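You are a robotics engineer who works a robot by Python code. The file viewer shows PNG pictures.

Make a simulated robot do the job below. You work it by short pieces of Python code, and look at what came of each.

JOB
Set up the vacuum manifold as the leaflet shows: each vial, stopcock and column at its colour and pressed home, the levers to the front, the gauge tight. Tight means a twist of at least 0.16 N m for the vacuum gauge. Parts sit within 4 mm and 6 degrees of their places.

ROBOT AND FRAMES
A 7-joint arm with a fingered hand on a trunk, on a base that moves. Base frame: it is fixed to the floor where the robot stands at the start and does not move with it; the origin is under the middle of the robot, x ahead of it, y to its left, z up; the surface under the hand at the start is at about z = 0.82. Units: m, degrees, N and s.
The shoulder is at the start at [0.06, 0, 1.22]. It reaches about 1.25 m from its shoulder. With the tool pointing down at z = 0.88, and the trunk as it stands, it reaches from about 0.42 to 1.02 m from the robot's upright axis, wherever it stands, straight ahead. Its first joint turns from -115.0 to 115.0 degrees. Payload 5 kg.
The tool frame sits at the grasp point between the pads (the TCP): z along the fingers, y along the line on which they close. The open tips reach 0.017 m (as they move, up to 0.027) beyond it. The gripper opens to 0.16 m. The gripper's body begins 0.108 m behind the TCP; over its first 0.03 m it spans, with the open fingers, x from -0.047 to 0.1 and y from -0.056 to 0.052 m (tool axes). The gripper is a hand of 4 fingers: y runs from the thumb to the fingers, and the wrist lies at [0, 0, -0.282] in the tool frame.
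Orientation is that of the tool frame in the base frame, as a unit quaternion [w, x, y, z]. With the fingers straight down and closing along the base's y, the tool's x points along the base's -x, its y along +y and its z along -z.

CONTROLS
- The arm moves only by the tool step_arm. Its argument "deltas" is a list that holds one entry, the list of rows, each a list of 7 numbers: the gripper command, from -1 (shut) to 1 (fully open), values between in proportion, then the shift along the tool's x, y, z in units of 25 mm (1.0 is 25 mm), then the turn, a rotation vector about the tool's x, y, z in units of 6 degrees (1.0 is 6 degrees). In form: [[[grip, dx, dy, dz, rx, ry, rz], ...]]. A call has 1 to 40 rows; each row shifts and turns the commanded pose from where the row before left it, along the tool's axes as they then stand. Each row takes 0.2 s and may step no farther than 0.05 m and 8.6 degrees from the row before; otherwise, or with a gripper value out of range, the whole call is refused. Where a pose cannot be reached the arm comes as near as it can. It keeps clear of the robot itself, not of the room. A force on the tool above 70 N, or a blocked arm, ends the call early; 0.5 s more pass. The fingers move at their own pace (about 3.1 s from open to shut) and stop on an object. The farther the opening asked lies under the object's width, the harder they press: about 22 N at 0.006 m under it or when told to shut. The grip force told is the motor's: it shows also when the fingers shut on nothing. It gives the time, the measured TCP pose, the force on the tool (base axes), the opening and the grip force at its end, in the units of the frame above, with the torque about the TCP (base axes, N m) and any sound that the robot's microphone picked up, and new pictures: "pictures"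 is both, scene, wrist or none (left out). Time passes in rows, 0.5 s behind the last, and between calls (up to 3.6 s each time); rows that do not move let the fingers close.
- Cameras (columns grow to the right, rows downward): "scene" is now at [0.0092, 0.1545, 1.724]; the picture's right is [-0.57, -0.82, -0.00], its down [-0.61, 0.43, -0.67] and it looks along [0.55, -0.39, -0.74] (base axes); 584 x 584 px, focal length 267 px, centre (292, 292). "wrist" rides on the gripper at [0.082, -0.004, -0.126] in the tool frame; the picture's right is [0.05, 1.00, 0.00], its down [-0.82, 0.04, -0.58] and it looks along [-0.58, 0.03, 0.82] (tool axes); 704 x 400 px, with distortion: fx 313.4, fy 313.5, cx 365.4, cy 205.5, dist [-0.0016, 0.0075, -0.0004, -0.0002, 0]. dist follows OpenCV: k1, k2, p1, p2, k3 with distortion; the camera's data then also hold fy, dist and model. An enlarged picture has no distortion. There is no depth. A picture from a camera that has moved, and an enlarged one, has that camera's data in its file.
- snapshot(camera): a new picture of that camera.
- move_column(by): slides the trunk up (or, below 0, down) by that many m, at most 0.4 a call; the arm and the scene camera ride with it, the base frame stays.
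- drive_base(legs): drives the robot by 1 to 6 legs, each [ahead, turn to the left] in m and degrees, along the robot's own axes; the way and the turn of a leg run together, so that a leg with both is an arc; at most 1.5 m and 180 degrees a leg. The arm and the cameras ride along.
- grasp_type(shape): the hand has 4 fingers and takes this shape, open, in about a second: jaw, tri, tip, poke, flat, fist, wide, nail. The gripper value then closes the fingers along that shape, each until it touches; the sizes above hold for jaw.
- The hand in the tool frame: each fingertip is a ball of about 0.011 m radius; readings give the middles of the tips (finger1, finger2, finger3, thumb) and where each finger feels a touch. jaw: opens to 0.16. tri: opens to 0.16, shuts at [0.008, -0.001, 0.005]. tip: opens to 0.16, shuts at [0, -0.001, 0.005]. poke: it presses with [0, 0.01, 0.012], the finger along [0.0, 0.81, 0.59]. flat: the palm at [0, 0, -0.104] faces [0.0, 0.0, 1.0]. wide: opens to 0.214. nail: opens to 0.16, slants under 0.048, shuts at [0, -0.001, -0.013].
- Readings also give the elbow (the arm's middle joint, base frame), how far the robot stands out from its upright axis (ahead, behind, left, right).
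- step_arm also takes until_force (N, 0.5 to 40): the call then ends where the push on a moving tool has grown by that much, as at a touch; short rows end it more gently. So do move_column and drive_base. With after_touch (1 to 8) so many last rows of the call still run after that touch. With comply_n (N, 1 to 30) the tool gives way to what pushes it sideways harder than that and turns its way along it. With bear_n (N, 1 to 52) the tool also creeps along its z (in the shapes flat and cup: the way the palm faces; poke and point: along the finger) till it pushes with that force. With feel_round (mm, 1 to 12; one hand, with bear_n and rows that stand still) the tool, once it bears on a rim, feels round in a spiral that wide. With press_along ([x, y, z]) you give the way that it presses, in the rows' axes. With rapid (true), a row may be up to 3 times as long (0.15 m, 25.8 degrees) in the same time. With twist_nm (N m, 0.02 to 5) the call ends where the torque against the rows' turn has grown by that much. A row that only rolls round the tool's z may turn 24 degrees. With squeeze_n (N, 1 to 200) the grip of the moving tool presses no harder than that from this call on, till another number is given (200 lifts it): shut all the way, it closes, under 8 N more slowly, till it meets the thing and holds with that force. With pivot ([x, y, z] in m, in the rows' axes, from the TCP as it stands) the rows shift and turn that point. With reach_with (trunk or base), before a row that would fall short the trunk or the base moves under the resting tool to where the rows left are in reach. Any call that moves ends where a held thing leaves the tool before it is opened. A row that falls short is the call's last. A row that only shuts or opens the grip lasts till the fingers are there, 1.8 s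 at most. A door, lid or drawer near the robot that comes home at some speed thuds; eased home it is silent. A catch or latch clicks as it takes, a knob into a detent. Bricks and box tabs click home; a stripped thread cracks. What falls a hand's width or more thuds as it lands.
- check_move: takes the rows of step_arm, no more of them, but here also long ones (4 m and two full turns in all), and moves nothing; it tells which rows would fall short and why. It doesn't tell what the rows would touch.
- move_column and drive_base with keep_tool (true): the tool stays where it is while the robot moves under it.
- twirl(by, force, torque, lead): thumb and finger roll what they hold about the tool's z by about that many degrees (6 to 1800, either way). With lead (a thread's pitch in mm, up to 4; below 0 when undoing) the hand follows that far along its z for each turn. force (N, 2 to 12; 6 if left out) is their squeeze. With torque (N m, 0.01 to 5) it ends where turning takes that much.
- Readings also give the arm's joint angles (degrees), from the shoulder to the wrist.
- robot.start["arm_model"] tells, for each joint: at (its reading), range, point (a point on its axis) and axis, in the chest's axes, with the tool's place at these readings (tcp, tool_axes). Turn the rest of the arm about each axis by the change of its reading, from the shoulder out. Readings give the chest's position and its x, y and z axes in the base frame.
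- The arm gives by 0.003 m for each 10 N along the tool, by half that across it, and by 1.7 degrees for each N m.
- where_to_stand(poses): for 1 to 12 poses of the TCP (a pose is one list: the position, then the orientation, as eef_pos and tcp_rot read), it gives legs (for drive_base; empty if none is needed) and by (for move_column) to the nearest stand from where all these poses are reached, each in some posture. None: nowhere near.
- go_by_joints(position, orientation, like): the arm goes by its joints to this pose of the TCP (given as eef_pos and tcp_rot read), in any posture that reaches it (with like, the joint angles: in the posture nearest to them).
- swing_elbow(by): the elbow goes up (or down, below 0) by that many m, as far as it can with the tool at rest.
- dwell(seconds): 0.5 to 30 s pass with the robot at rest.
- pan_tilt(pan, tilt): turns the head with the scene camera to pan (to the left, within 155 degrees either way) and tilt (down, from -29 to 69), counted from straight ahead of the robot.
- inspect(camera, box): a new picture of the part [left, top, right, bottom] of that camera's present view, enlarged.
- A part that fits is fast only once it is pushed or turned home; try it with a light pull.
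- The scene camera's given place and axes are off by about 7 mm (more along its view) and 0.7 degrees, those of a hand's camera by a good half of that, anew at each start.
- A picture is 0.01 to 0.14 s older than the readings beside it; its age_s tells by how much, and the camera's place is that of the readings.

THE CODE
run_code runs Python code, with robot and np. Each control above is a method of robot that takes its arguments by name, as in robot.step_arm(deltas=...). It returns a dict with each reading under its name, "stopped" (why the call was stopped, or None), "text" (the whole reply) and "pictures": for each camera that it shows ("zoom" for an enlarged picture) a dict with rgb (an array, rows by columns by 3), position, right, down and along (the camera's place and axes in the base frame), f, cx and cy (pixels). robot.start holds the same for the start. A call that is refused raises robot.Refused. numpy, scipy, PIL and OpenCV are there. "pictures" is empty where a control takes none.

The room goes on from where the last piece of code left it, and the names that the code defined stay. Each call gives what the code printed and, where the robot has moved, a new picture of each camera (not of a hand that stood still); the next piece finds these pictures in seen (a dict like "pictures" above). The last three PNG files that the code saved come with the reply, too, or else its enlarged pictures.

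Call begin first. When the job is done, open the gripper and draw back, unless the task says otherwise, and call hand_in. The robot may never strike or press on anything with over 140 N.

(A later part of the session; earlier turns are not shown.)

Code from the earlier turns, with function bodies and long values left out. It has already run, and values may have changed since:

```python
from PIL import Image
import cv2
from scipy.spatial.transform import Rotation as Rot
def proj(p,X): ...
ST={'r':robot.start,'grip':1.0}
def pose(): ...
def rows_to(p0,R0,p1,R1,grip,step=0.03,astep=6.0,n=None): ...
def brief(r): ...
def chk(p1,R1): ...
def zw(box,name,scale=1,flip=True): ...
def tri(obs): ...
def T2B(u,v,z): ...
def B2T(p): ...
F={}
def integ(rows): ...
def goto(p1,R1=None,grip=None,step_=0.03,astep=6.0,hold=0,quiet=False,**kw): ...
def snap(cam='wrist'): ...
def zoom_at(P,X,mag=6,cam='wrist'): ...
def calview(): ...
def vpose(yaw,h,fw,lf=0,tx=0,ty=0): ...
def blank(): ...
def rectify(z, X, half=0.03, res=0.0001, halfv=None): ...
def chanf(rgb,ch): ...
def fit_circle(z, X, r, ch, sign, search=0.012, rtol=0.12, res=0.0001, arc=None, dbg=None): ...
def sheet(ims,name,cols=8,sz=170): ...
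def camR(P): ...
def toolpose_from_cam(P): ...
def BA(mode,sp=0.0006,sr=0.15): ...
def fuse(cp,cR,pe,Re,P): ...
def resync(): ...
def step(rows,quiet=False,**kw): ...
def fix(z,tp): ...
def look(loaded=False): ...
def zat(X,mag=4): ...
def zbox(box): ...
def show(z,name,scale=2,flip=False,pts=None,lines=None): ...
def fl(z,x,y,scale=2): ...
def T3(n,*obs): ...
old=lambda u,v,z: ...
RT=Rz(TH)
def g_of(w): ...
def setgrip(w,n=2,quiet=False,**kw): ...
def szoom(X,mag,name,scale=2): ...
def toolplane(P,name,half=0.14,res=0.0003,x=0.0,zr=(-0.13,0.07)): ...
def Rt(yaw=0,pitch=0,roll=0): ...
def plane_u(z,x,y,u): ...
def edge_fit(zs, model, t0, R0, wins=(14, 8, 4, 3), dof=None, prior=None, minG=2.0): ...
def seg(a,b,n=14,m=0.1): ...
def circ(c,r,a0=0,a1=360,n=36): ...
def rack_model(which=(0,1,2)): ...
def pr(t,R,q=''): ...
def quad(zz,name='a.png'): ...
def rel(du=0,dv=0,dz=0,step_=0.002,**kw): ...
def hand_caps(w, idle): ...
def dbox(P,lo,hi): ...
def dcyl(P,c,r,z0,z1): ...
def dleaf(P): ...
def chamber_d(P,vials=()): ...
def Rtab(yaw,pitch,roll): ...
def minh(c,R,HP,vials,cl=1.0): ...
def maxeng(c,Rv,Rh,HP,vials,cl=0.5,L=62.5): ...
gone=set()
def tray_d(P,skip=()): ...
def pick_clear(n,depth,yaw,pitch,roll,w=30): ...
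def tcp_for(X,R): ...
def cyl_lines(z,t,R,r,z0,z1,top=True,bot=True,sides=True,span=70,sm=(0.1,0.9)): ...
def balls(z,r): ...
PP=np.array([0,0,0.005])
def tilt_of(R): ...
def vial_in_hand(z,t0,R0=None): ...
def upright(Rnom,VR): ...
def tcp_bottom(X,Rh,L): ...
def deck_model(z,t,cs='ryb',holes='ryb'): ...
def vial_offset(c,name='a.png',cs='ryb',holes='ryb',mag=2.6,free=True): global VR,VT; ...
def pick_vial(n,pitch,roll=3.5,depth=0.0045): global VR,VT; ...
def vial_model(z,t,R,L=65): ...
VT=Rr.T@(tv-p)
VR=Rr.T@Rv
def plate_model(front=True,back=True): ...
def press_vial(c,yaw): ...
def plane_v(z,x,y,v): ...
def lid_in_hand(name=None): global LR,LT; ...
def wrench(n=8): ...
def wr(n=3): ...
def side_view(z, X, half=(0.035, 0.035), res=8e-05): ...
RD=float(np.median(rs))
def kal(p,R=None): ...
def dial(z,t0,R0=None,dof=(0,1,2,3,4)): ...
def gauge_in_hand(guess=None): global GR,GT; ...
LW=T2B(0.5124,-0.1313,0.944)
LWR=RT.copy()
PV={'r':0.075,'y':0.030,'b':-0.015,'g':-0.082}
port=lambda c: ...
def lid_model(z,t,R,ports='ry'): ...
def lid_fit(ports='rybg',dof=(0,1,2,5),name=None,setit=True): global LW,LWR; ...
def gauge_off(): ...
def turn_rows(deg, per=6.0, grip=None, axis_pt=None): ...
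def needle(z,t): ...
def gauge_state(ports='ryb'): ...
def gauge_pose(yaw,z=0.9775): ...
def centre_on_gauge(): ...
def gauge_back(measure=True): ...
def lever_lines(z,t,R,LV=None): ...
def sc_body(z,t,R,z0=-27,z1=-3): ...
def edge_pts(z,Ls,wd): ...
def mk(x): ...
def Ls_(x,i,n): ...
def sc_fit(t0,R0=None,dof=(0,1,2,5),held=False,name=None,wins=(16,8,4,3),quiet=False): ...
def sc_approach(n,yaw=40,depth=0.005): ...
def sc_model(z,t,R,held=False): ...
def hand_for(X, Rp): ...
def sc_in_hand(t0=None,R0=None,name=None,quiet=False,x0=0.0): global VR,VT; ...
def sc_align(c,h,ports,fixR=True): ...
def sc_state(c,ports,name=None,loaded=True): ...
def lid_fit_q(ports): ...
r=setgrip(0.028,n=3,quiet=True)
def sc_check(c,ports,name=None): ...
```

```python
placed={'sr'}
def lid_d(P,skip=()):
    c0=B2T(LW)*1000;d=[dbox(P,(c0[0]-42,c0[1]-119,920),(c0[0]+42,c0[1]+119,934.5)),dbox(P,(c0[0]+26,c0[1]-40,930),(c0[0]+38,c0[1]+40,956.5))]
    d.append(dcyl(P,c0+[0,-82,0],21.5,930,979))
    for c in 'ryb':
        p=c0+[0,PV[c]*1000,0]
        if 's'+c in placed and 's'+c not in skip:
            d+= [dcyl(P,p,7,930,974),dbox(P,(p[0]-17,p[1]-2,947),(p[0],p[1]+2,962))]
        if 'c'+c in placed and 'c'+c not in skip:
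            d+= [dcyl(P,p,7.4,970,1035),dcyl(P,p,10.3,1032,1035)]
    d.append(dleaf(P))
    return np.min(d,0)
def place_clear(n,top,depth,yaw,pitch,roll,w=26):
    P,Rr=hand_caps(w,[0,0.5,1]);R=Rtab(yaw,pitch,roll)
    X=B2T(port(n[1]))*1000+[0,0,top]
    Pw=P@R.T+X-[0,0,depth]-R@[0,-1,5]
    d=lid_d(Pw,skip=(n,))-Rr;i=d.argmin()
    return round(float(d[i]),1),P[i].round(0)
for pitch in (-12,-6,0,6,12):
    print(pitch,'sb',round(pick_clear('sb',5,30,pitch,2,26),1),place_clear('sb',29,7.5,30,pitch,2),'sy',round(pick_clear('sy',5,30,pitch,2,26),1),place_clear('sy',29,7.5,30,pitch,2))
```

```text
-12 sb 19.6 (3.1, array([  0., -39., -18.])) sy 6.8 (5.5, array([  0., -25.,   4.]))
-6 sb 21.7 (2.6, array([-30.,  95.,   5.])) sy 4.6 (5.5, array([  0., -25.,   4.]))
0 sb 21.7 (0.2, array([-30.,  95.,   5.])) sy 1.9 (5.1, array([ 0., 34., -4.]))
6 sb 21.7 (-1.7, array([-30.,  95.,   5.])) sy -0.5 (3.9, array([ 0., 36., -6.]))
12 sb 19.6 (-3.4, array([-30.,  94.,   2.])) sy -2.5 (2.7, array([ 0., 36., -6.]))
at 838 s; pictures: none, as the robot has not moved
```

```python
def sc_in_hand(t0=None,R0=None,name=None,quiet=False,x0=0.0):
    global VT,VR
    p,Rr=ST['tp']
    if t0 is None: t0,R0=p+Rr@VT,Rr@VR
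    t,R,q=sc_fit(t0,R0,dof=(0,1,2,3,4,5),held=True,name=name,quiet=True)
    v=Rr.T@(t-p);raw=v.copy();c=Rr.T@(ST['P']['position']-p);d=v-c;VR=Rr.T@R;a=VR[:,2]
    if x0 is not None:
        xp=lambda v:v[0]+a[0]*(0.005-v[2])/a[2]
        k=np.clip((x0-xp(v))/(xp(v+d)-xp(v)),-0.012,0.012);v=v+d*k
    VT=v;t=p+Rr@v
    if not quiet: print('sc',end=' ');pr(t,R,np.round(q,2));print('  in tool',(VT*1000).round(2),'raw',(raw*1000).round(2))
    return t,R
def sc_approach(n,yaw=30,pitch=-10,depth=0.005):
    Rp=Rt(yaw,pitch,2)
    if np.linalg.norm((ST['cp']-F[n])[:2])>0.01:
        if ST['cp'][2]<1.06: rel(dz=(1.06-ST['cp'][2])*1000,step_=0.02,quiet=True)
        goto(F[n]*[1,1,0]+[0,0,ST['cp'][2]],Rp,grip=g_of(0.025),quiet=True)
    goto(tcp_for(F[n]+[0,0,0.025],Rp),Rp,grip=g_of(0.025),hold=3,quiet=True,step_=0.02)
    look();t,R,q=sc_fit(F[n])
    assert np.linalg.norm(t-F[n])<0.003 and q[1]>0.6
    goto(tcp_for(t+[0,0,-depth],Rp),Rp,step_=0.005,hold=3,quiet=True,until_force=4)
    for i in range(3):
        look();t,R,q=sc_fit(t,R,name='a.png')
        p,Rr=ST['tp'];err=t+[0,0,-depth]-p-Rr@(PP+[0,0.0002,0]);print('err tool',(Rr.T@err*1000).round(2))
        assert np.linalg.norm(err)<0.003
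        if np.linalg.norm(err[:2])<0.0005 or i==2: break
        goto(ST['cp']+err*[1,1,0],hold=2,quiet=True)
    return t,R
def sc_lift(n,t,R):
    r=setgrip(0.0,n=6,squeeze_n=10,quiet=True);brief(r)
    look();t,R=sc_in_hand(t,R)
    r=rel(dz=6,step_=0.0015,hold=2,until_force=5,quiet=True);assert not r['stopped']
    r=rel(dz=14,step_=0.003,hold=3,until_force=5)
    look();t,R=sc_in_hand(name='a.png');gone.add(n)
t,R=sc_approach('sb');sc_lift('sb',t,R)
```

```text
sc [ 448.5 -367.4  864.9] [0.   0.   0.21] (0.2269428487729243, 0.9777777777777777, 135)
sc [ 448.6 -367.2  864.5] [0.   0.   0.17] (0.2567277741528099, 0.8880597014925373, 134)
err tool [0.04 0.07 0.46]
t=849.1 p=[ 0.3383 -0.4709  0.8652] rpy=[  2.12 -10.12  15.28] F=[0.0, -0.3, 0.4] T=[0.04, -0.02, 0.0] open=0.0094 ff=9.5 stop=None {'mean force': [-0.2, -0.03, 0.21], 'touch': [None, [0.0, 0.007, 0.0048], None, [-0.001, -0.006, 0.004]], "joints allow a turn about the tool's z of": [360.0, -50.0]}
sc [ 448.3 -366.8  865.2] [-0.49 -1.57  4.17] [  0.33   0.85 134.  ]
  in tool [-0.81  0.96 -0.17] raw [-1.37  0.99  0.65]
t=852.3 p=[ 0.3378 -0.47    0.8849] rpy=[  2.12 -10.12  15.28] F=[0.0, 0.1, 0.1] T=[0.01, 0.03, 0.01] open=0.0094 ff=9.8 stop=None {'mean force': [0.02, 0.01, 0.1], 'touch': [None, [0.0, 0.0068, 0.0048], None, [-0.0012, -0.0064, 0.0034]], "joints allow a turn about the tool's z of": [360.0, -50.0]}
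sc [ 447.9 -366.6  885.1] [-0.97 -0.66  4.59] [  0.19   0.91 117.  ]
  in tool [-0.88  0.98 -0.06] raw [-0.85  0.98 -0.11]
at 852 s; pictures: scene, wrist, a.png
```

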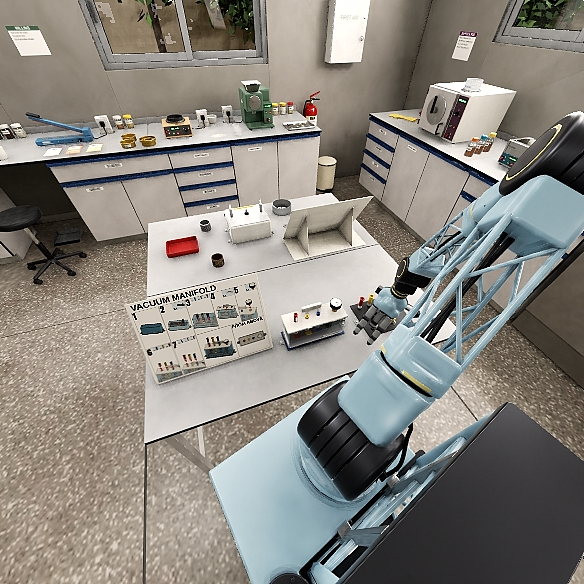

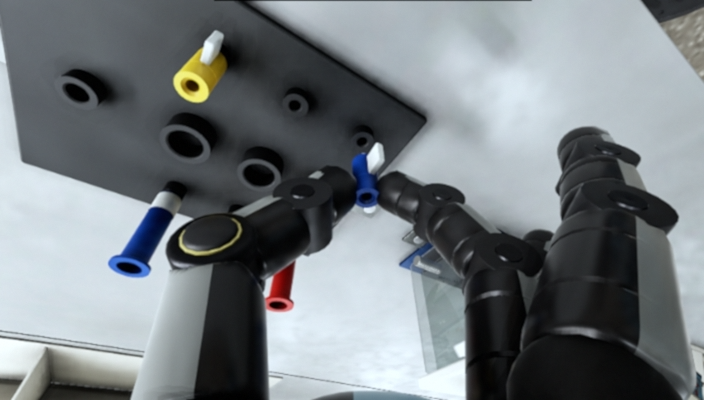

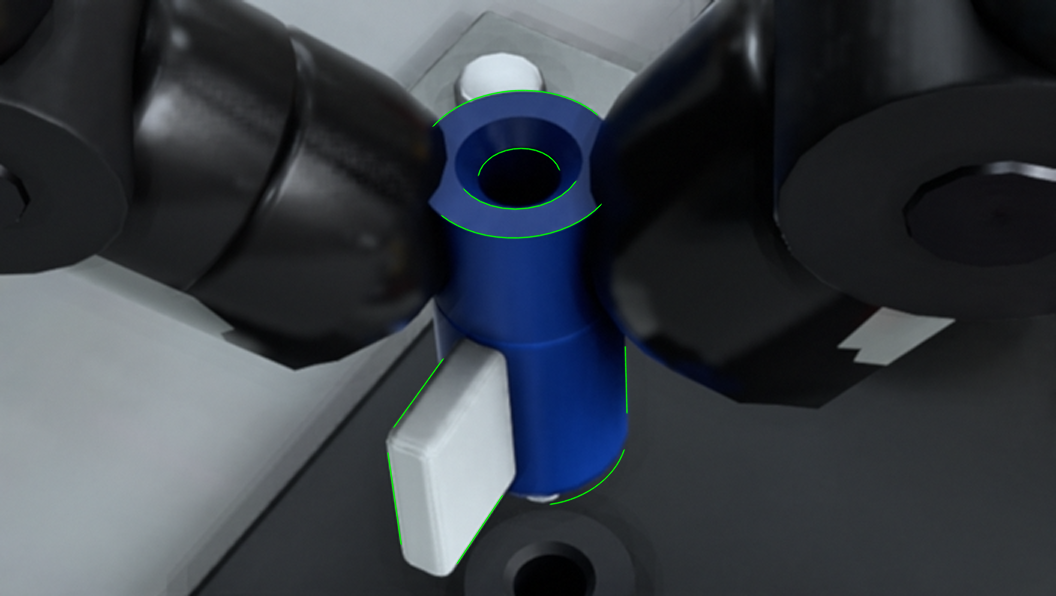

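```python
SCB=-29.0
for w in (10,18,20,26): print(w,place_clear('sb',29,7.5,25.5,-10,2,w),place_clear('sb',29,5,25.5,-10,2,w))
def sc_align(c,h,ports,fixR=True):
    look();t,R=sc_in_hand();lid_fit(ports,dof=(0,1,2,5) if len(ports)>1 else (0,1,2))
    p,Rr=ST['tp'];tip=t+R@[0,0,-0.0375];print('  tip-port',(B2T(tip-port(c))*1000).round(2))
    p1,R1=hand_for(port(c)+[0,0,0.0295+h],LWR)
    if not fixR: R1=Rr;p1=p+(port(c)+[0,0,h-0.008]-tip)
    goto(ST['cp']+p1-p,(R1@Rr.T)@ST['cR'],step_=0.004,hold=2,quiet=True)
def sc_carry(c):
    rel(dz=(1.06-ST['cp'][2])*1000,step_=0.02,quiet=True)
    p,Rh=hand_for(port(c)+[0,0,0.0295+0.028],RT)
    goto(p*[1,1,0]+[0,0,1.06],Rh,step_=0.025,quiet=True)
    r=goto(p,Rh,step_=0.012,hold=3)
    look();t,R=sc_in_hand(name='a.png')
sc_carry('b')
lid_fit('yb',name='b.png',setit=False)
```

```text
10 (-0.5, array([-30.,  94.,   2.])) (0.4, array([-30.,  95.,   5.]))
18 (-0.5, array([-30.,  94.,   2.])) (0.4, array([-30.,  95.,   5.]))
20 (-0.5, array([-30.,  94.,   2.])) (0.4, array([-30.,  95.,   5.]))
26 (-0.5, array([-30.,  94.,   2.])) (0.4, array([-30.,  95.,   5.]))
t=858.6 p=[ 0.4591 -0.2745  1.0002] rpy=[  3.14 -10.18  10.09] F=[0.1, 0.3, 0.5] T=[-0.01, 0.02, 0.01] open=0.0094 ff=10.5 stop=None {'mean force': [0.03, 0.32, -0.6], 'touch': [None, [0.0, 0.0067, 0.0052], None, [0.0003, -0.0057, 0.0037]], "joints allow a turn about the tool's z of": [360.0, -90.0]}
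sc [ 514.2 -146.3 1001.4] [-0.24 -0.57  0.17] [  0.26   0.84 134.  ]
  in tool [-0.88  0.96 -0.16] raw [-1.5   1.    0.76]
lid [ 512.8 -131.5  945. ] [0.   0.   0.06] (0.012609367507343098, 1.0, 96)
at 859 s; pictures: scene, wrist, a.png, b.png
```

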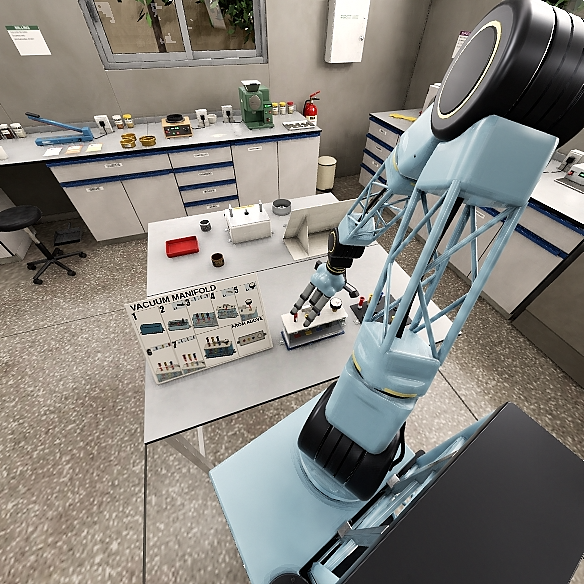

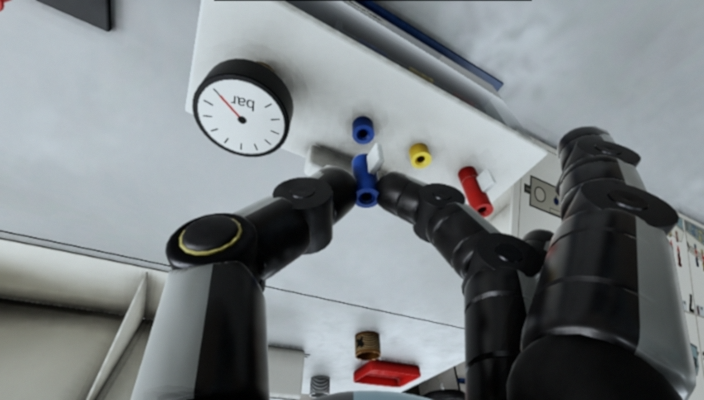

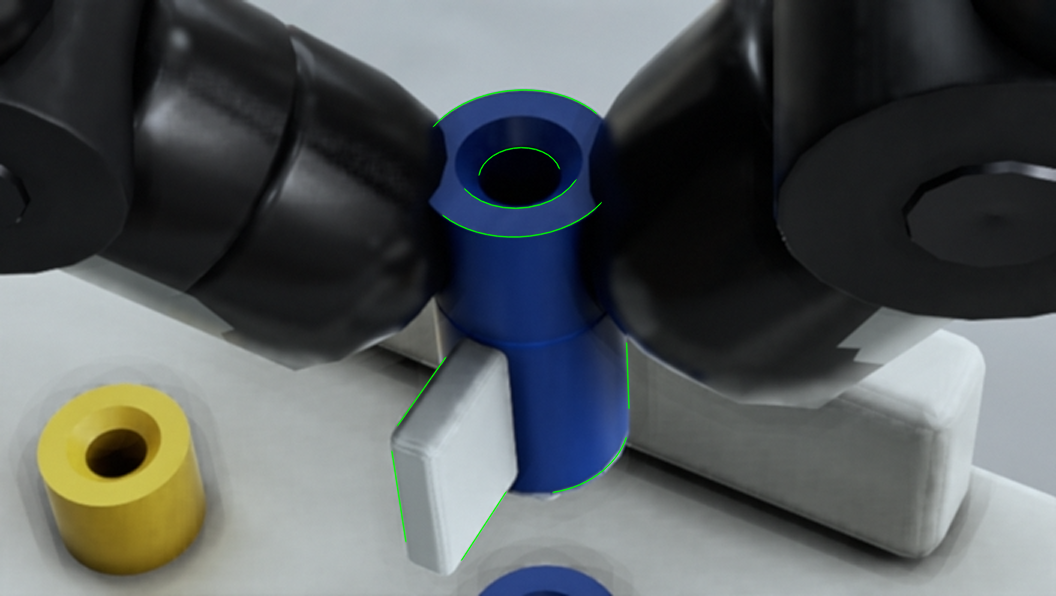

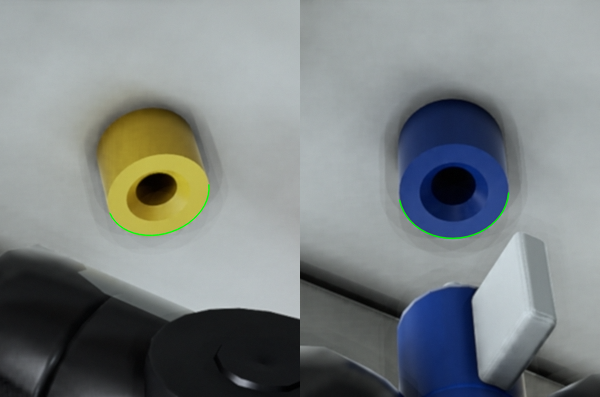

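```python
r=ST['r'];print(r['fingertips'])
def idle_clear(p,Rh,tips=None):
    tips=np.array(ST['r']['fingertips'])[[0,2]] if tips is None else tips;out=[]
    for tp in tips:
        s=np.linspace(0,0.5,20)[:,None];P=tp+s*(np.array([tp[0],0.033,-0.11])-tp)
        Pw=np.array([B2T(x) for x in p+P@Rh.T])*1000;out.append(round(float((lid_d(Pw)-11).min()),1))
    return out
for dy in (0,1,2,3):
    for ro in (0,1,2):
        p,Rh=hand_for(port('b')+[0,0,0.029],LWR@Rot.from_euler('z',dy,degrees=True).as_matrix())
        dR=Rot.from_rotvec(Rh[:,0]*np.radians(-ro)).as_matrix();Rh2=dR@Rh
        dR=Rot.from_rotvec(Rh[:,0]*np.radians(ro)).as_matrix();Rh3=dR@Rh
        print(dy,ro,idle_clear(p,Rh2),idle_clear(p,Rh3),idle_clear(p-[0,0,0.002],Rh))
```

```text
[[0.0293, 0.1005, 0.0039], [0.0001, 0.0151, 0.0059], [-0.03, 0.1026, 0.0023], [-0.0008, -0.0157, 0.0039]]
0 0 [34.4, 6.4] [34.4, 6.4] [32.8, 5.5]
0 1 [36.0, 7.4] [32.9, 5.6] [32.8, 5.5]
0 2 [37.5, 8.5] [31.4, 4.6] [32.8, 5.5]
1 0 [35.2, 7.5] [35.2, 7.5] [33.7, 6.6]
1 1 [36.7, 8.5] [33.7, 6.7] [33.7, 6.6]
1 2 [38.3, 9.5] [32.2, 5.8] [33.7, 6.6]
2 0 [36.1, 8.7] [36.1, 8.7] [34.5, 7.8]
2 1 [37.6, 9.6] [34.6, 7.9] [34.5, 7.8]
2 2 [39.1, 10.6] [33.1, 7.0] [34.5, 7.8]
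3 0 [36.9, 9.9] [36.9, 9.9] [35.4, 9.0]
3 1 [38.4, 10.8] [35.4, 9.1] [35.4, 9.0]
3 2 [39.9, 11.7] [34.0, 8.2] [35.4, 9.0]
at 859 s; pictures: none, as the robot has not moved
```

```python
def sc_insert(c,ports,fmax=3):
    for i in range(12):
        r=rel(dz=-1.5,step_=0.00075,hold=3,quiet=True);f=B2T(r['mean force'])
        s=sc_state(c,ports,loaded=f[2]>1);print(i,f.round(2),*s,idle_clear(*pose()),r['stopped'])
        if f[2]>fmax or np.hypot(f[0],f[1])>2.2: break
    return s
sc_align('b',0.016,'yb')
sc_align('b',0.010,'y',False)
print(sc_state('b','y',loaded=False))
s=sc_insert('b','y')
sc_state('b','y',name='a.png')
```

```text
sc [ 514.2 -146.3 1001.4] [-0.23 -0.56  0.16] [  0.25   0.86 134.  ]
  in tool [-0.88  0.96 -0.16] raw [-1.48  0.99  0.73]
lid [ 512.8 -131.5  945. ] [0.   0.   0.06] (0.028984580192272777, 1.0, 96)
  tip-port [ 1.74  0.08 18.89]
sc [ 512.5 -146.7  991.6] [-0.06 -0.2   0.06] [  0.26   0.85 137.  ]
  in tool [-0.86  0.97 -0.17] raw [-1.48  1.01  0.75]
lid [ 516.7 -127.7  938.9] [0.   0.   0.06] (0.2664295473299739, 0.7391304347826086, 23)
  tip-port [-4.11 -4.08 15.15]
(array([-23.91, -26.58,  48.14]), array([-2.7,  3.6,  0.8]), array([-1.59,  1.42, -1.31]))
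0 [ 0.02 -0.39  8.32] [-1.61 -0.89 13.39] [-3.2  4.4  0.6] [-1.79  1.51 -1.63] [39.6, 10.5] None
at 862 s; pictures: scene, wrist, a.png
```

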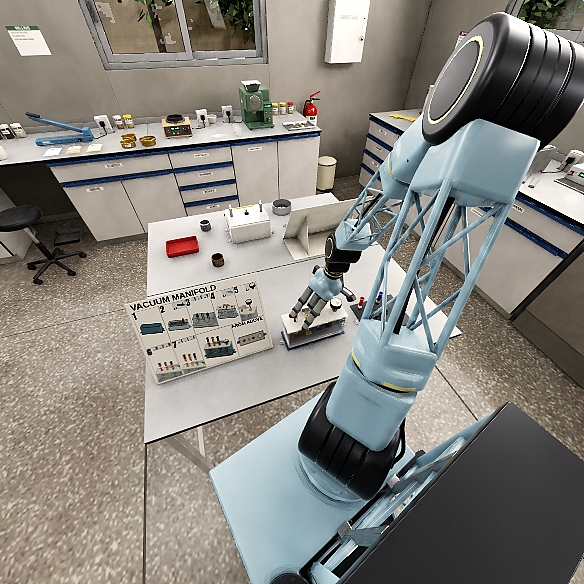

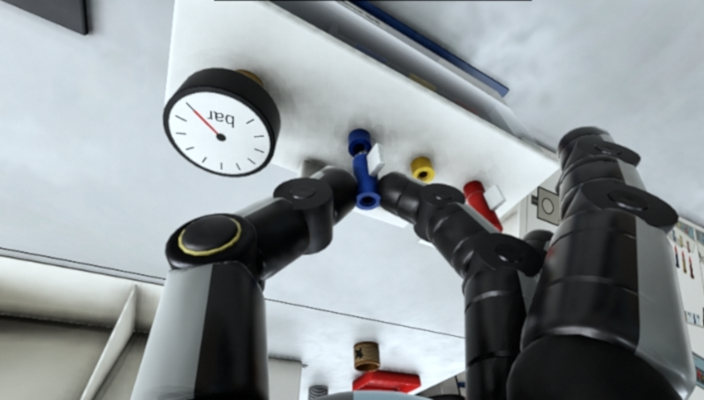

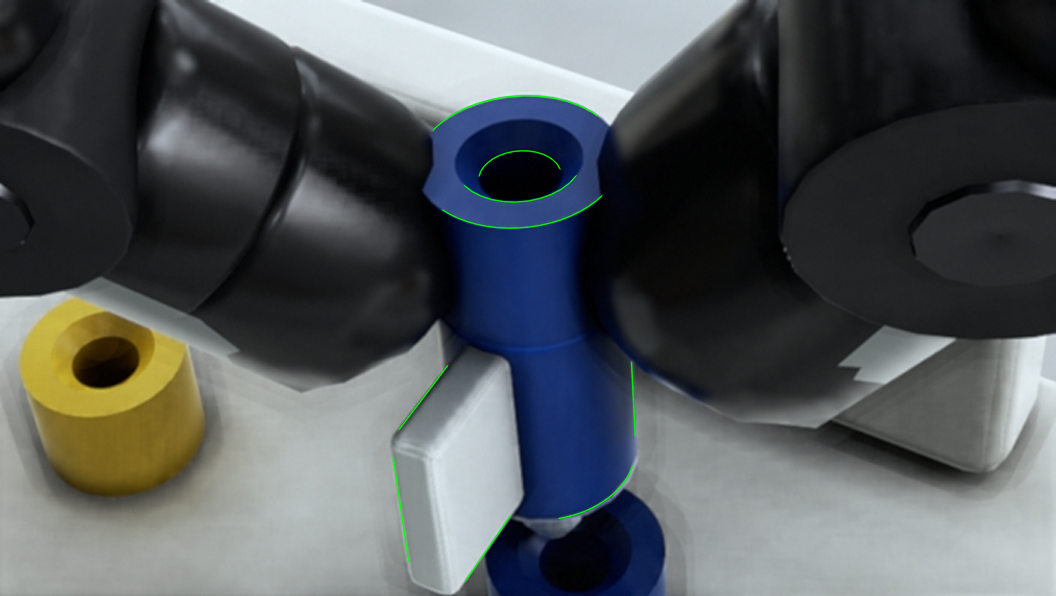

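```python
r=rel(dz=20,step_=0.003,hold=3)
LW=T2B(0.5129,-0.1315,0.945);LWR=RT.copy()
look();t,R=sc_in_hand(name='a.png')
lid_fit('yb',name='b.png',setit=False)
```

```text
t=864.2 p=[ 0.462  -0.2715  0.9964] rpy=[ 3.68 -9.42  9.95] F=[1.0, 0.6, 0.4] T=[-0.02, 0.0, 0.0] open=0.0103 ff=10.1 stop=None {'mean force': [-0.46, -0.15, 0.21], 'touch': [None, [-0.0001, 0.0068, 0.0042], None, [0.0005, -0.0059, 0.0045]], "joints allow a turn about the tool's z of": [360.0, -100.0]}
sc [ 517.1 -141.5  998.3] [-4.78  4.41  1.71] [ 0.35  0.79 72.  ]
  in tool [-1.89  2.03 -1.85] raw [-2.72  2.09 -0.65]
lid [ 513.4 -131.3  944.7] [0.   0.   0.05] (0.01236574701306925, 1.0, 94)
at 864 s; pictures: scene, wrist, a.png, b.png
```

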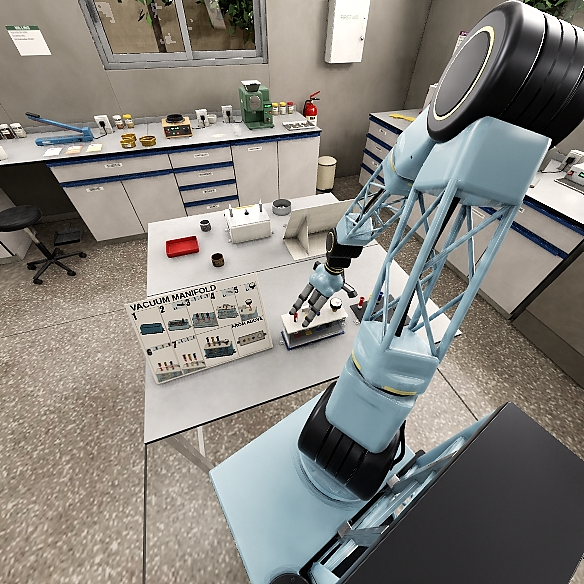

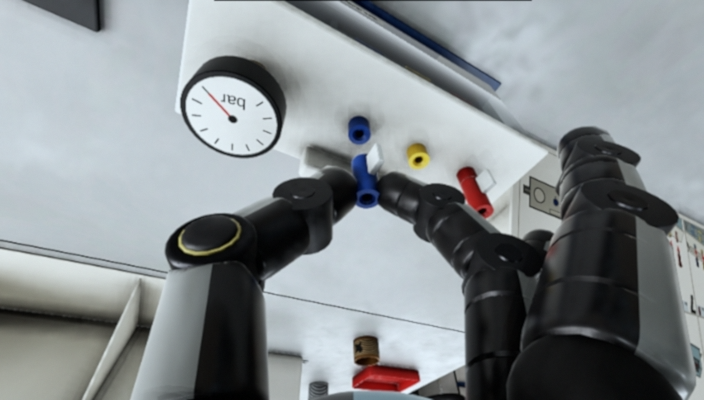

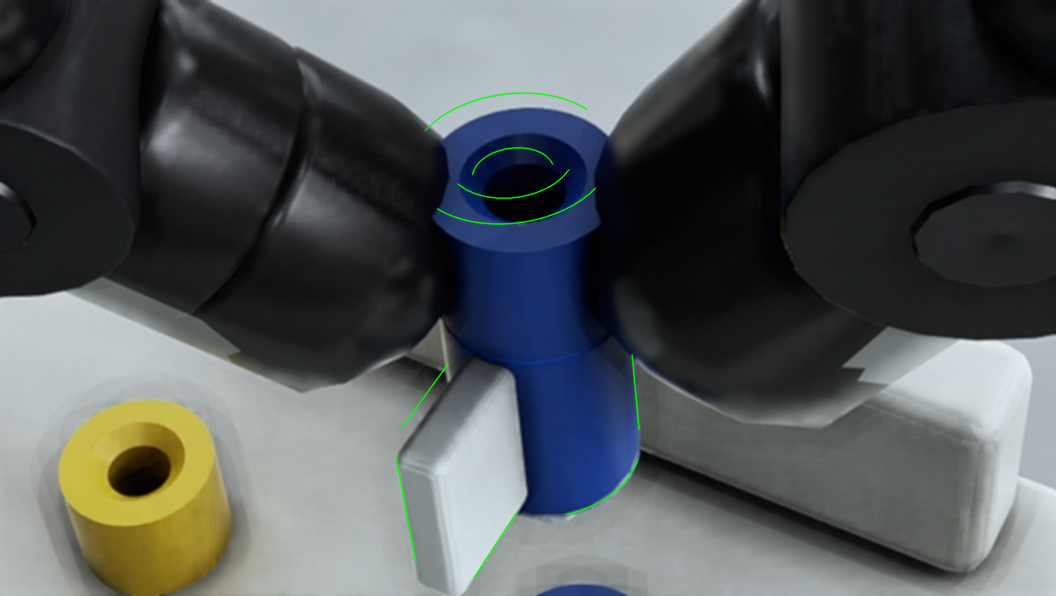

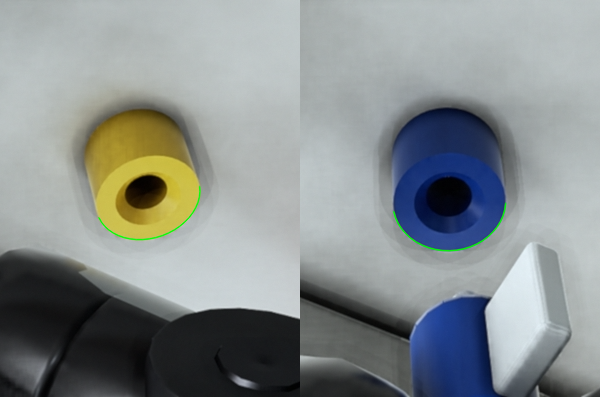

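```python
def sc_fit(t0,R0=None,dof=(0,1,2,5),held=False,name=None,wins=(16,8,4,3),quiet=False):
    R0=RT if R0 is None else R0
    z=zat(t0+[0,0,-0.014],5);best=None
    for dz in (0,-0.0015,0.0015,-0.003):
        t1=t0+[0,0,dz]
        t,R,q=edge_fit(z,sc_model(z,t1,R0,held),t1,R0,wins=wins[:2],dof=[d for d in dof if d<2]+[5])
        t,R,q=edge_fit(z,sc_model(z,t,R,held),t,R,wins=(12,)+wins[1:],dof=list(dof))
        sc=q[1]*q[2]
        if best is None or sc>best[0]: best=(sc,t,R,q)
        if sc>98: break
    sc,t,R,q=best
    if not quiet: print('sc',end=' ');pr(t,R,q)
    if name: show(z,name,1.5,True,lines=[t+L@R.T for L in sc_model(z,t,R,held)])
    if sc<85: print('!! poor fit',q)
    return t,R,q
t,R=sc_in_hand(name='a.png');t,R=sc_in_hand(name='a.png')
lid_fit('yb')
def lid_model2(z,t,R,ports,zb):
    M=[]
    for c in ports:
        v=PV[c]*1000;d=R.T@(z['position']-t)*1000-[0,v,0];az=np.degrees(np.arctan2(d[1],d[0]))
        M.append(circ((0,v,zb),7,az-80,az+80,24))
        for s in (-1,1):
            a=np.radians(az+s*np.degrees(np.arccos(7/np.hypot(d[0],d[1]))));M.append(seg((7*np.cos(a),v+7*np.sin(a),zb),(7*np.cos(a),v+7*np.sin(a),-1),8,0))
    return M
zs=[zat(port(c),5) for c in 'yb']
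for zb in (-10,-10.5,-11):
    tt,RR,q=edge_fit(zs,lid_model2(zs[0],LW,LWR,'yb',zb),LW,LWR,wins=(10,6,3),dof=[0,1,2,5]);print(zb,B2T(tt-LW)*1000,q)
z=zat(port('g')+[0,0,0.0338],3.5);tg,Rg,q=dial(z,fit_circle(z,port('g')+[0,0,0.0338],RD,'min',-1,search=0.004,rtol=0.06)['X'],dof=(0,1,2));print(B2T(tg-port('g'))*1000,q)
```

```text
sc [ 516.9 -142.4  996.9] [-1.18  0.61  0.28] [  0.25   0.84 135.  ]
  in tool [-1.04  1.18 -0.59] raw [-1.63  1.22  0.27]
sc [ 516.9 -142.4  996.9] [-1.22  0.62  0.2 ] [  0.24   0.84 134.  ]
  in tool [-1.04  1.18 -0.58] raw [-1.64  1.21  0.31]
lid [ 513.4 -131.3  944.7] [0.   0.   0.05] (0.018213331165684764, 1.0, 94)
-10 [ 0.0624  0.0563 -0.9767] (0.2207112710010603, 0.8403361344537815, 119)
-10.5 [ 0.0505  0.0432 -0.4487] (0.20351604701143586, 0.8429752066115702, 121)
-11 [0.0562 0.0485 0.0406] (0.22853800905151297, 0.8455284552845529, 123)
[ 0.4043 -0.0289 33.9911] (0.004180684829290002, 1.0, 72)
at 864 s; pictures: a.png
```

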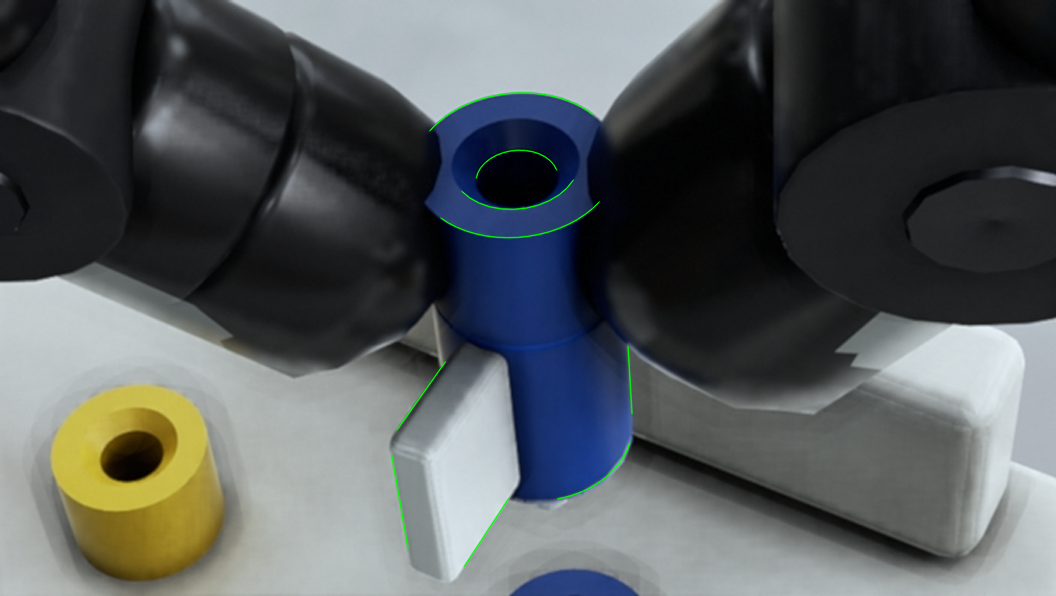

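```python
LW0=LW.copy()
def lid_fit2(ports,name=None,setit=True,quiet=False):
    global LW,LWR
    X=[port(c)+[0,0,-0.005] for c in ports];zs=[zat(x,5) for x in X];zs=[z for z in zs if z is not None]
    M=lid_model2(zs[0],LW,LWR,ports,-11)
    uv=proj(ST['P'],np.array([port('g')+[0,0,0.034]]))[0]
    if 60<uv[0]<640 and 50<uv[1]<350:
        zs.append(zat(port('g')+[0,0,0.034],3.5));M.append(circ((0.4,PV['g']*1000,34.0),RD*1000,0,355,48))
    t,R,q=edge_fit(zs,M,LW,LWR,wins=(12,7,4,3),dof=[0,1,2,5] if len(zs)>1 else [0,1])
    if not quiet: print('lid',end=' ');pr(t,R,np.round(q,2))
    if name:
        S=np.hstack([cv2.polylines(z['rgb'].copy(),[(proj(z,t+L@R.T)*16).astype(np.int32) for L in M],False,(0,255,0),1,cv2.LINE_AA,4)[:,152:552] for z in zs]);Image.fromarray(S).save(name)
    assert np.linalg.norm(t-LW0)<0.003 and q[1]>0.6,('lid fit',B2T(t-LW0)*1000,q)
    if setit: LW,LWR=t,R
    return t,R
def lid_fit_q(ports): return lid_fit2(ports,setit=False,quiet=True)
def sc_align(c,h,ports,fixR=True,lim=0.008):
    look();t,R=sc_in_hand();lid_fit2(ports,name='b.png')
    p,Rr=ST['tp'];tip=t+R@[0,0,-0.0375];print('  tip-port',(B2T(tip-port(c))*1000).round(2))
    p1,R1=hand_for(port(c)+[0,0,0.0295+h],LWR)
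    if not fixR: R1=Rr;p1=p+(port(c)+[0,0,h-0.008]-tip)
    assert np.linalg.norm((p1-p)[:2])<lim
    goto(ST['cp']+p1-p,(R1@Rr.T)@ST['cR'],step_=0.003,hold=2,quiet=True,until_force=3)
sc_align('b',0.017,'yb')
sc_align('b',0.0115,'yb',False,0.002)
print(sc_state('b','yb',loaded=False,name='a.png'))
```

```text
sc [ 516.9 -142.4  996.9] [-1.21  0.63  0.2 ] [  0.24   0.84 135.  ]
  in tool [-1.04  1.18 -0.58] raw [-1.65  1.21  0.33]
lid [ 513.4 -131.3  944.9] [0.   0.   0.02] [  0.24   0.88 190.  ]
  tip-port [ 3.06  3.1  14.54]
sc [ 513.3 -146.4  991.4] [-0.06 -0.18  0.1 ] [  0.25   0.84 137.  ]
  in tool [-1.03  1.18 -0.59] raw [-1.62  1.21  0.28]
lid [ 513.5 -132.3  945.3] [ 0.    0.   -0.07] [  0.25   0.82 191.  ]
  tip-port [-0.1   0.79  8.61]
(array([-0.52, -0.24, 11.5 ]), array([0.2, 0.3, 1. ]), array([-1.05,  1.19, -0.56]))
at 866 s; pictures: scene, wrist, b.png, a.png
```

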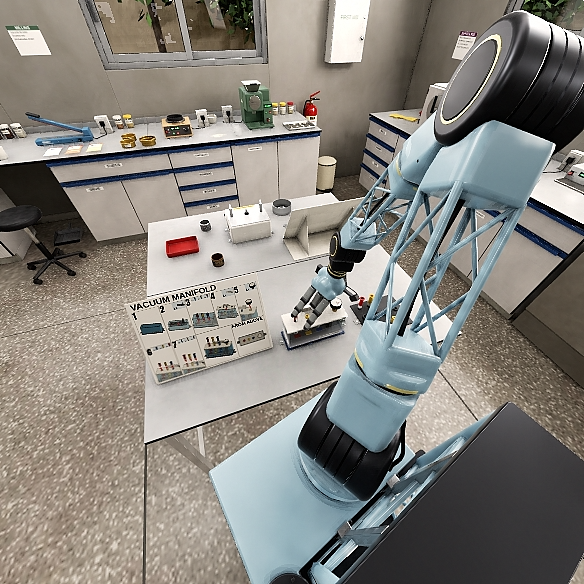

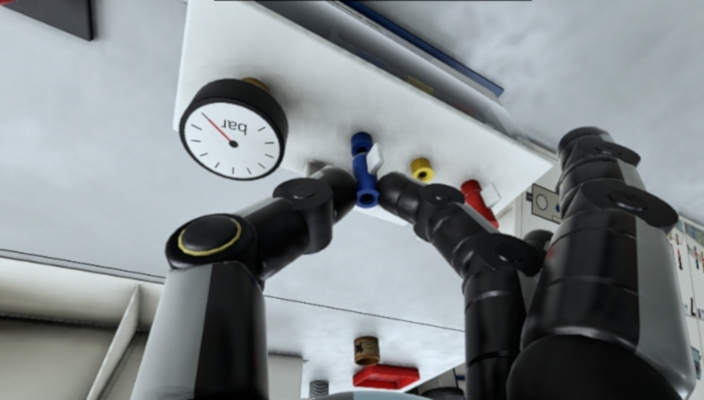

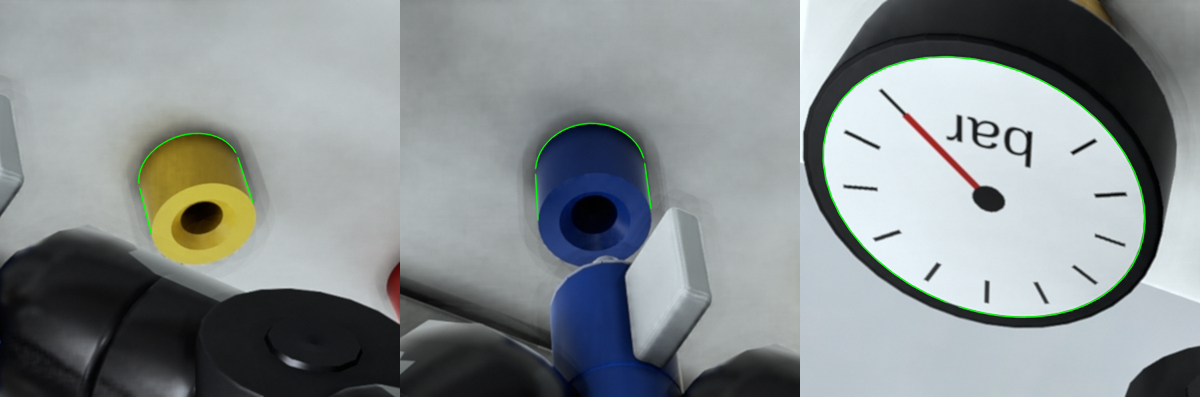

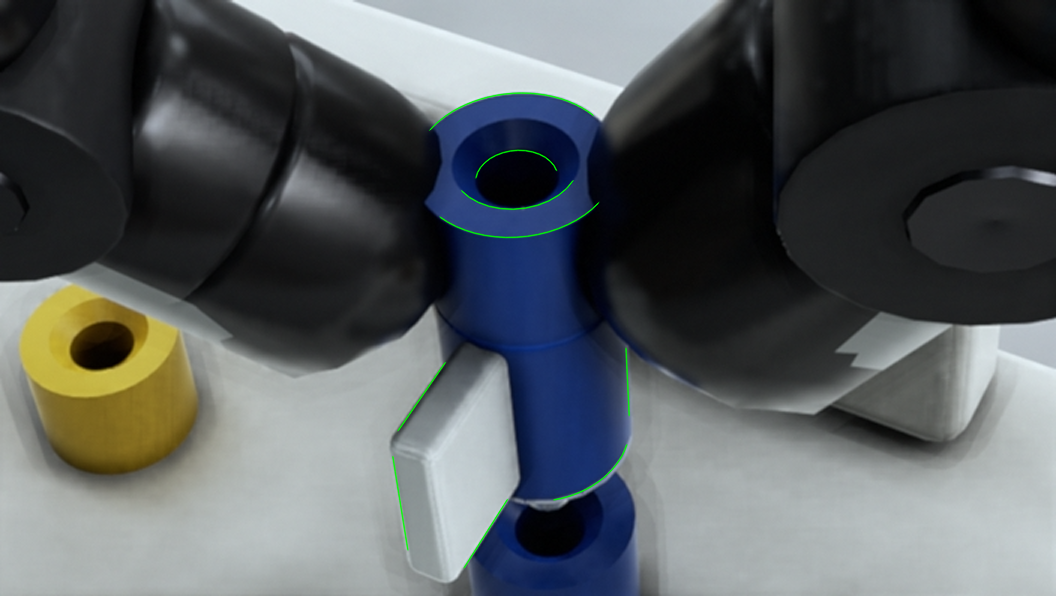

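```python
rel(du=0.4,dv=0.2,quiet=True)
s=sc_insert('b','yb')
sc_state('b','yb',name='a.png')
```

```text
0 [ 0.09  0.15 -0.17] [ 0.41 -0.11 10.16] [0.2 0.4 1. ] [-1.06  1.19 -0.56] [43.1, 13.9] None
1 [ 0.06 -0.12 -0.28] [-0.13  0.19  8.37] [2.8 2.5 1.7] [-1.02 -0.01  0.08] [43.0, 14.2] None
2 [ 0.17  0.3  -0.22] [ 0.13 -0.    7.01] [2.9 2.6 1.9] [-1.03 -0.01  0.07] [41.8, 13.0] None
3 [ 0.34  0.31 -0.09] [ 0.17 -0.07  5.34] [2.6 2.3 1.8] [-1.02  0.15  0.  ] [39.0, 10.5] None
4 [ 0.15  0.37 -0.15] [ 0.3  -0.15  4.27] [2.5 2.1 1.9] [-1.02  0.22 -0.04] [39.2, 10.8] None
5 [-0.27  0.29  0.26] [ 0.23 -0.14  3.17] [2.7 2.3 1.8] [-1.03  0.19 -0.04] [38.2, 9.8] None
6 [ 0.19 -0.    0.11] [ 0.22 -0.07  1.37] [3.  2.3 1.9] [-1.02  0.17 -0.06] [36.3, 8.0] None
7 [-0.1  -0.06 -0.06] [ 0.31  0.38 -0.07] [2.2 2.9 1.8] [-1.1   0.21 -0.01] [35.2, 8.2] None
8 [-1.28  0.09  1.5 ] [ 0.03  0.53 -0.68] [1.4 1.8 1.8] [-1.04  0.85 -0.1 ] [35.0, 7.7] None
9 [-1.5   0.45  5.12] [ 0.08  0.48 -0.69] [0.9 1.1 1.5] [-1.15  1.29 -0.83] [34.3, 7.3] None
at 878 s; pictures: scene, wrist, a.png
```

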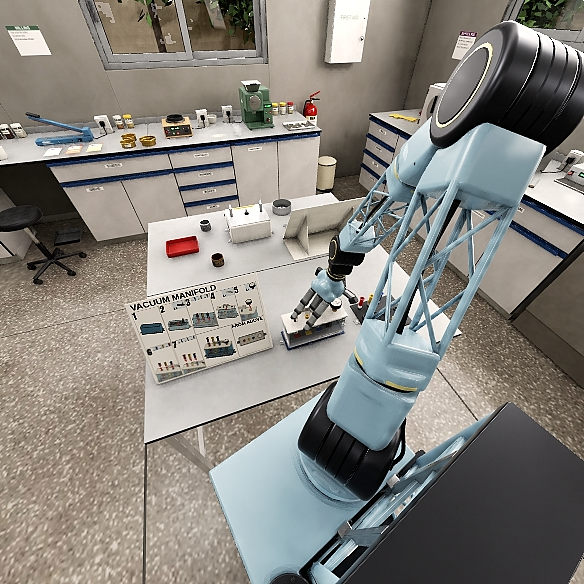

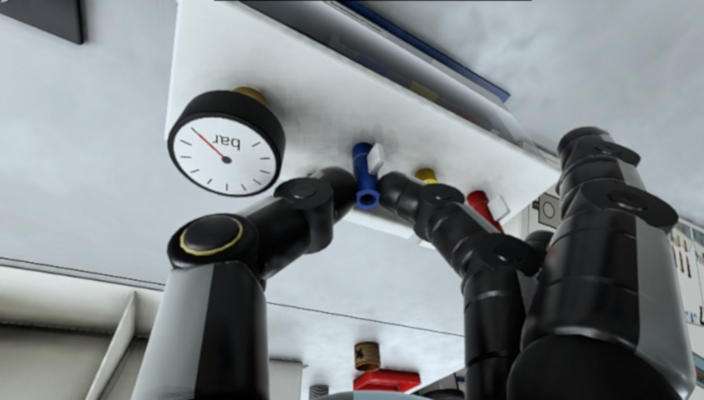

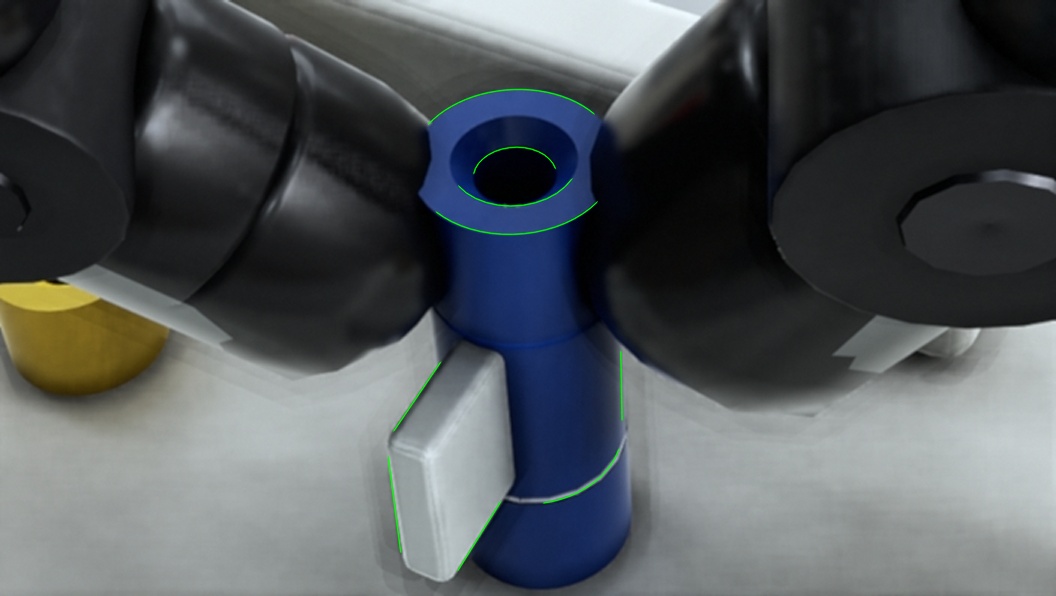

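```python
def press_pull(state,fmax=11,sq=14):
    r=setgrip(0.0,n=3,squeeze_n=sq,quiet=True);print(r['fingertips'],idle_clear(*pose()))
    f=B2T(r['mean force']);down=0
    for i in range(12):
        c=np.clip(f[:2]*0.15,-0.3,0.3)
        r=rel(du=c[0],dv=c[1],dz=-0.9,step_=0.0005,hold=3,quiet=True);f=B2T(r['mean force']);down+=0.9
        if f[2]>fmax or np.hypot(f[0],f[1])>4: break
    print('pressed',f.round(2),*state(),idle_clear(*pose()),r.get('sound'))
    r=rel(dz=f[2]/3.2,step_=0.001,hold=3,quiet=True);f=B2T(r['mean force']);up=0
    for i in range(16):
        r=rel(dz=0.5,step_=0.0005,hold=5,quiet=True);f=B2T(r['mean force'])
        if f[2]<0.3: up+=1
        if f[2]<-1.2 or up>5: break
    print('pulled',wrench(3)[0].round(2),*state())
    for i in range(12):
        r=rel(dz=-1.0,step_=0.0007,hold=3,quiet=True);f=B2T(r['mean force'])
        if f[2]>fmax-2.5 or np.hypot(f[0],f[1])>4: break
    print('pressed',f.round(2),*state())
    r=rel(dz=f[2]/2.6+0.5,step_=0.001,hold=3,quiet=True);print(B2T(r['mean force']).round(2))
press_pull(lambda:sc_state('b','b'))
```

```text
[[0.0293, 0.1005, 0.0039], [0.0002, 0.0159, 0.0055], [-0.0297, 0.1026, 0.0019], [0.0002, -0.0156, 0.0042]] [34.1, 7.3]
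pressed [-0.9   0.52 13.66] [ 0.18  0.48 -0.75] [0.5 0.4 1.3] [-1.46  1.97 -2.72] [32.8, 6.1] None
pulled [-0.6   0.1  -1.91] [ 0.06  0.54 -0.61] [0.7 0.8 1.5] [-1.12  1.32 -0.87]
pressed [-0.7   0.7  11.41] [ 0.16  0.46 -0.75] [0.6 0.4 1.4] [-1.46  1.77 -2.7 ]
[-0.64  0.47 -1.5 ]
at 905 s; pictures: scene, wrist, 1466_zoom.png, 1467_zoom.png, 1468_zoom.png
```

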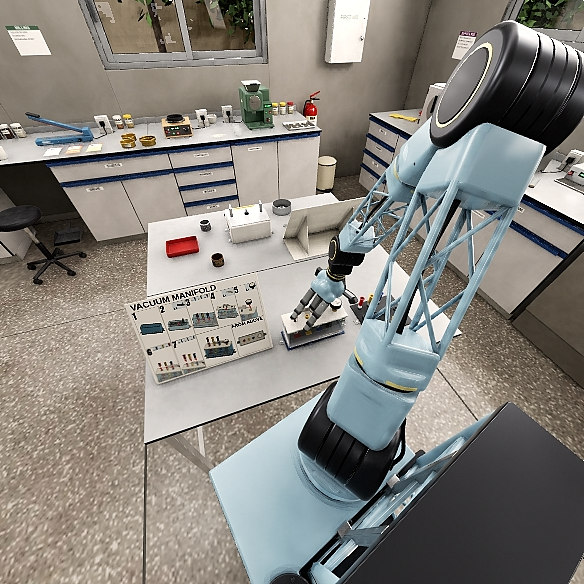

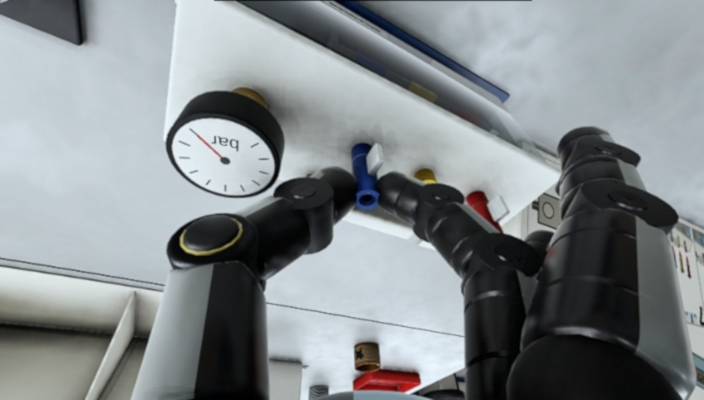

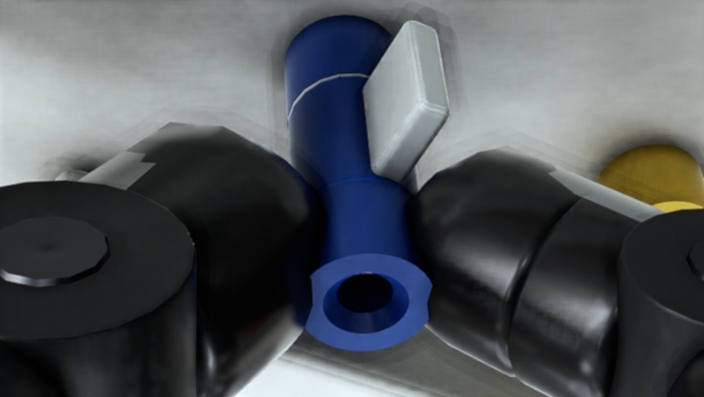

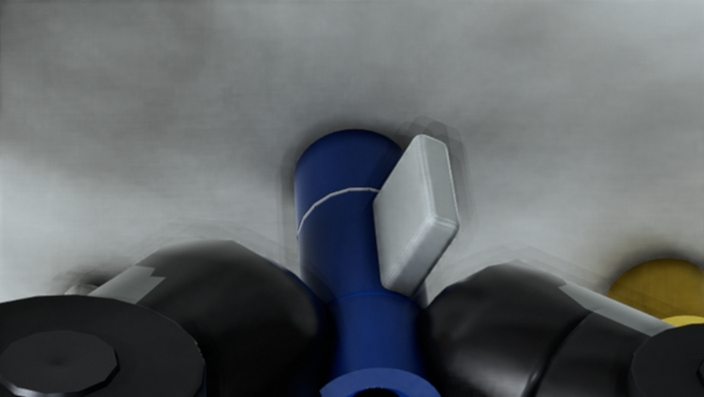

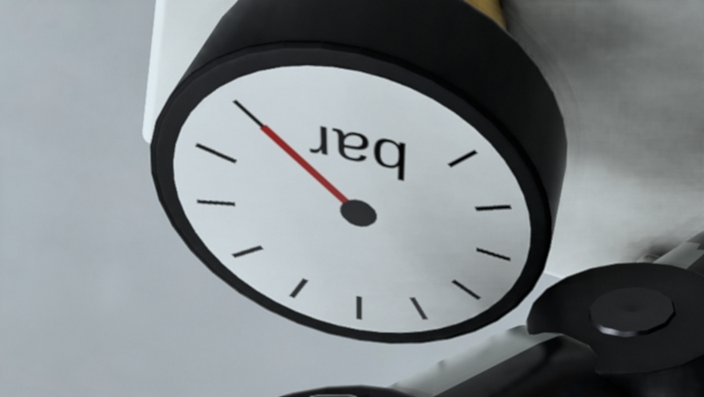

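```python
rel(dz=-0.8,hold=1,quiet=True)
r=setgrip(0.020,n=3,quiet=True);resync();brief(r)
rel(dz=24,step_=0.004,hold=3,quiet=True,until_force=3)
placed.add('sb');sc_check('b','yb','a.png')
for yaw in (25,30,35,40,45):
    print(yaw,[place_clear('sy',29,7.5,yaw,-10,2,w) for w in (10,20)],round(pick_clear('sy',5,yaw,-10,2,25),1))
```

```text
t=908.2 p=[ 0.4575 -0.2744  0.972 ] rpy=[  4.4  -10.41   9.98] F=[0.3, 0.1, 0.3] T=[-0.01, -0.03, -0.01] open=0.0201 ff=0.0 stop=None {'mean force': [0.2, 0.05, 0.21], "joints allow a turn about the tool's z of": [360.0, -90.0]}
b top over port [ 0.18  0.04 28.99] angles [0.5 0.5 1.5] [  0.38   0.81 129.  ]
25 [(4.7, array([  0., -28., -13.])), (2.0, array([  0., -31., -11.]))] 20.5
30 [(6.2, array([  0., -28., -13.])), (4.1, array([  0., -31., -11.]))] 20.5
35 [(7.9, array([  0., -28., -13.])), (5.9, array([  0., -22.,   4.]))] 20.5
40 [(7.4, array([  0., -17.,   4.])), (4.7, array([  0., -22.,   4.]))] 20.5
45 [(6.6, array([  0., -17.,   4.])), (3.7, array([  0., -22.,   4.]))] 20.5
at 910 s; pictures: scene, wrist, a.png
```

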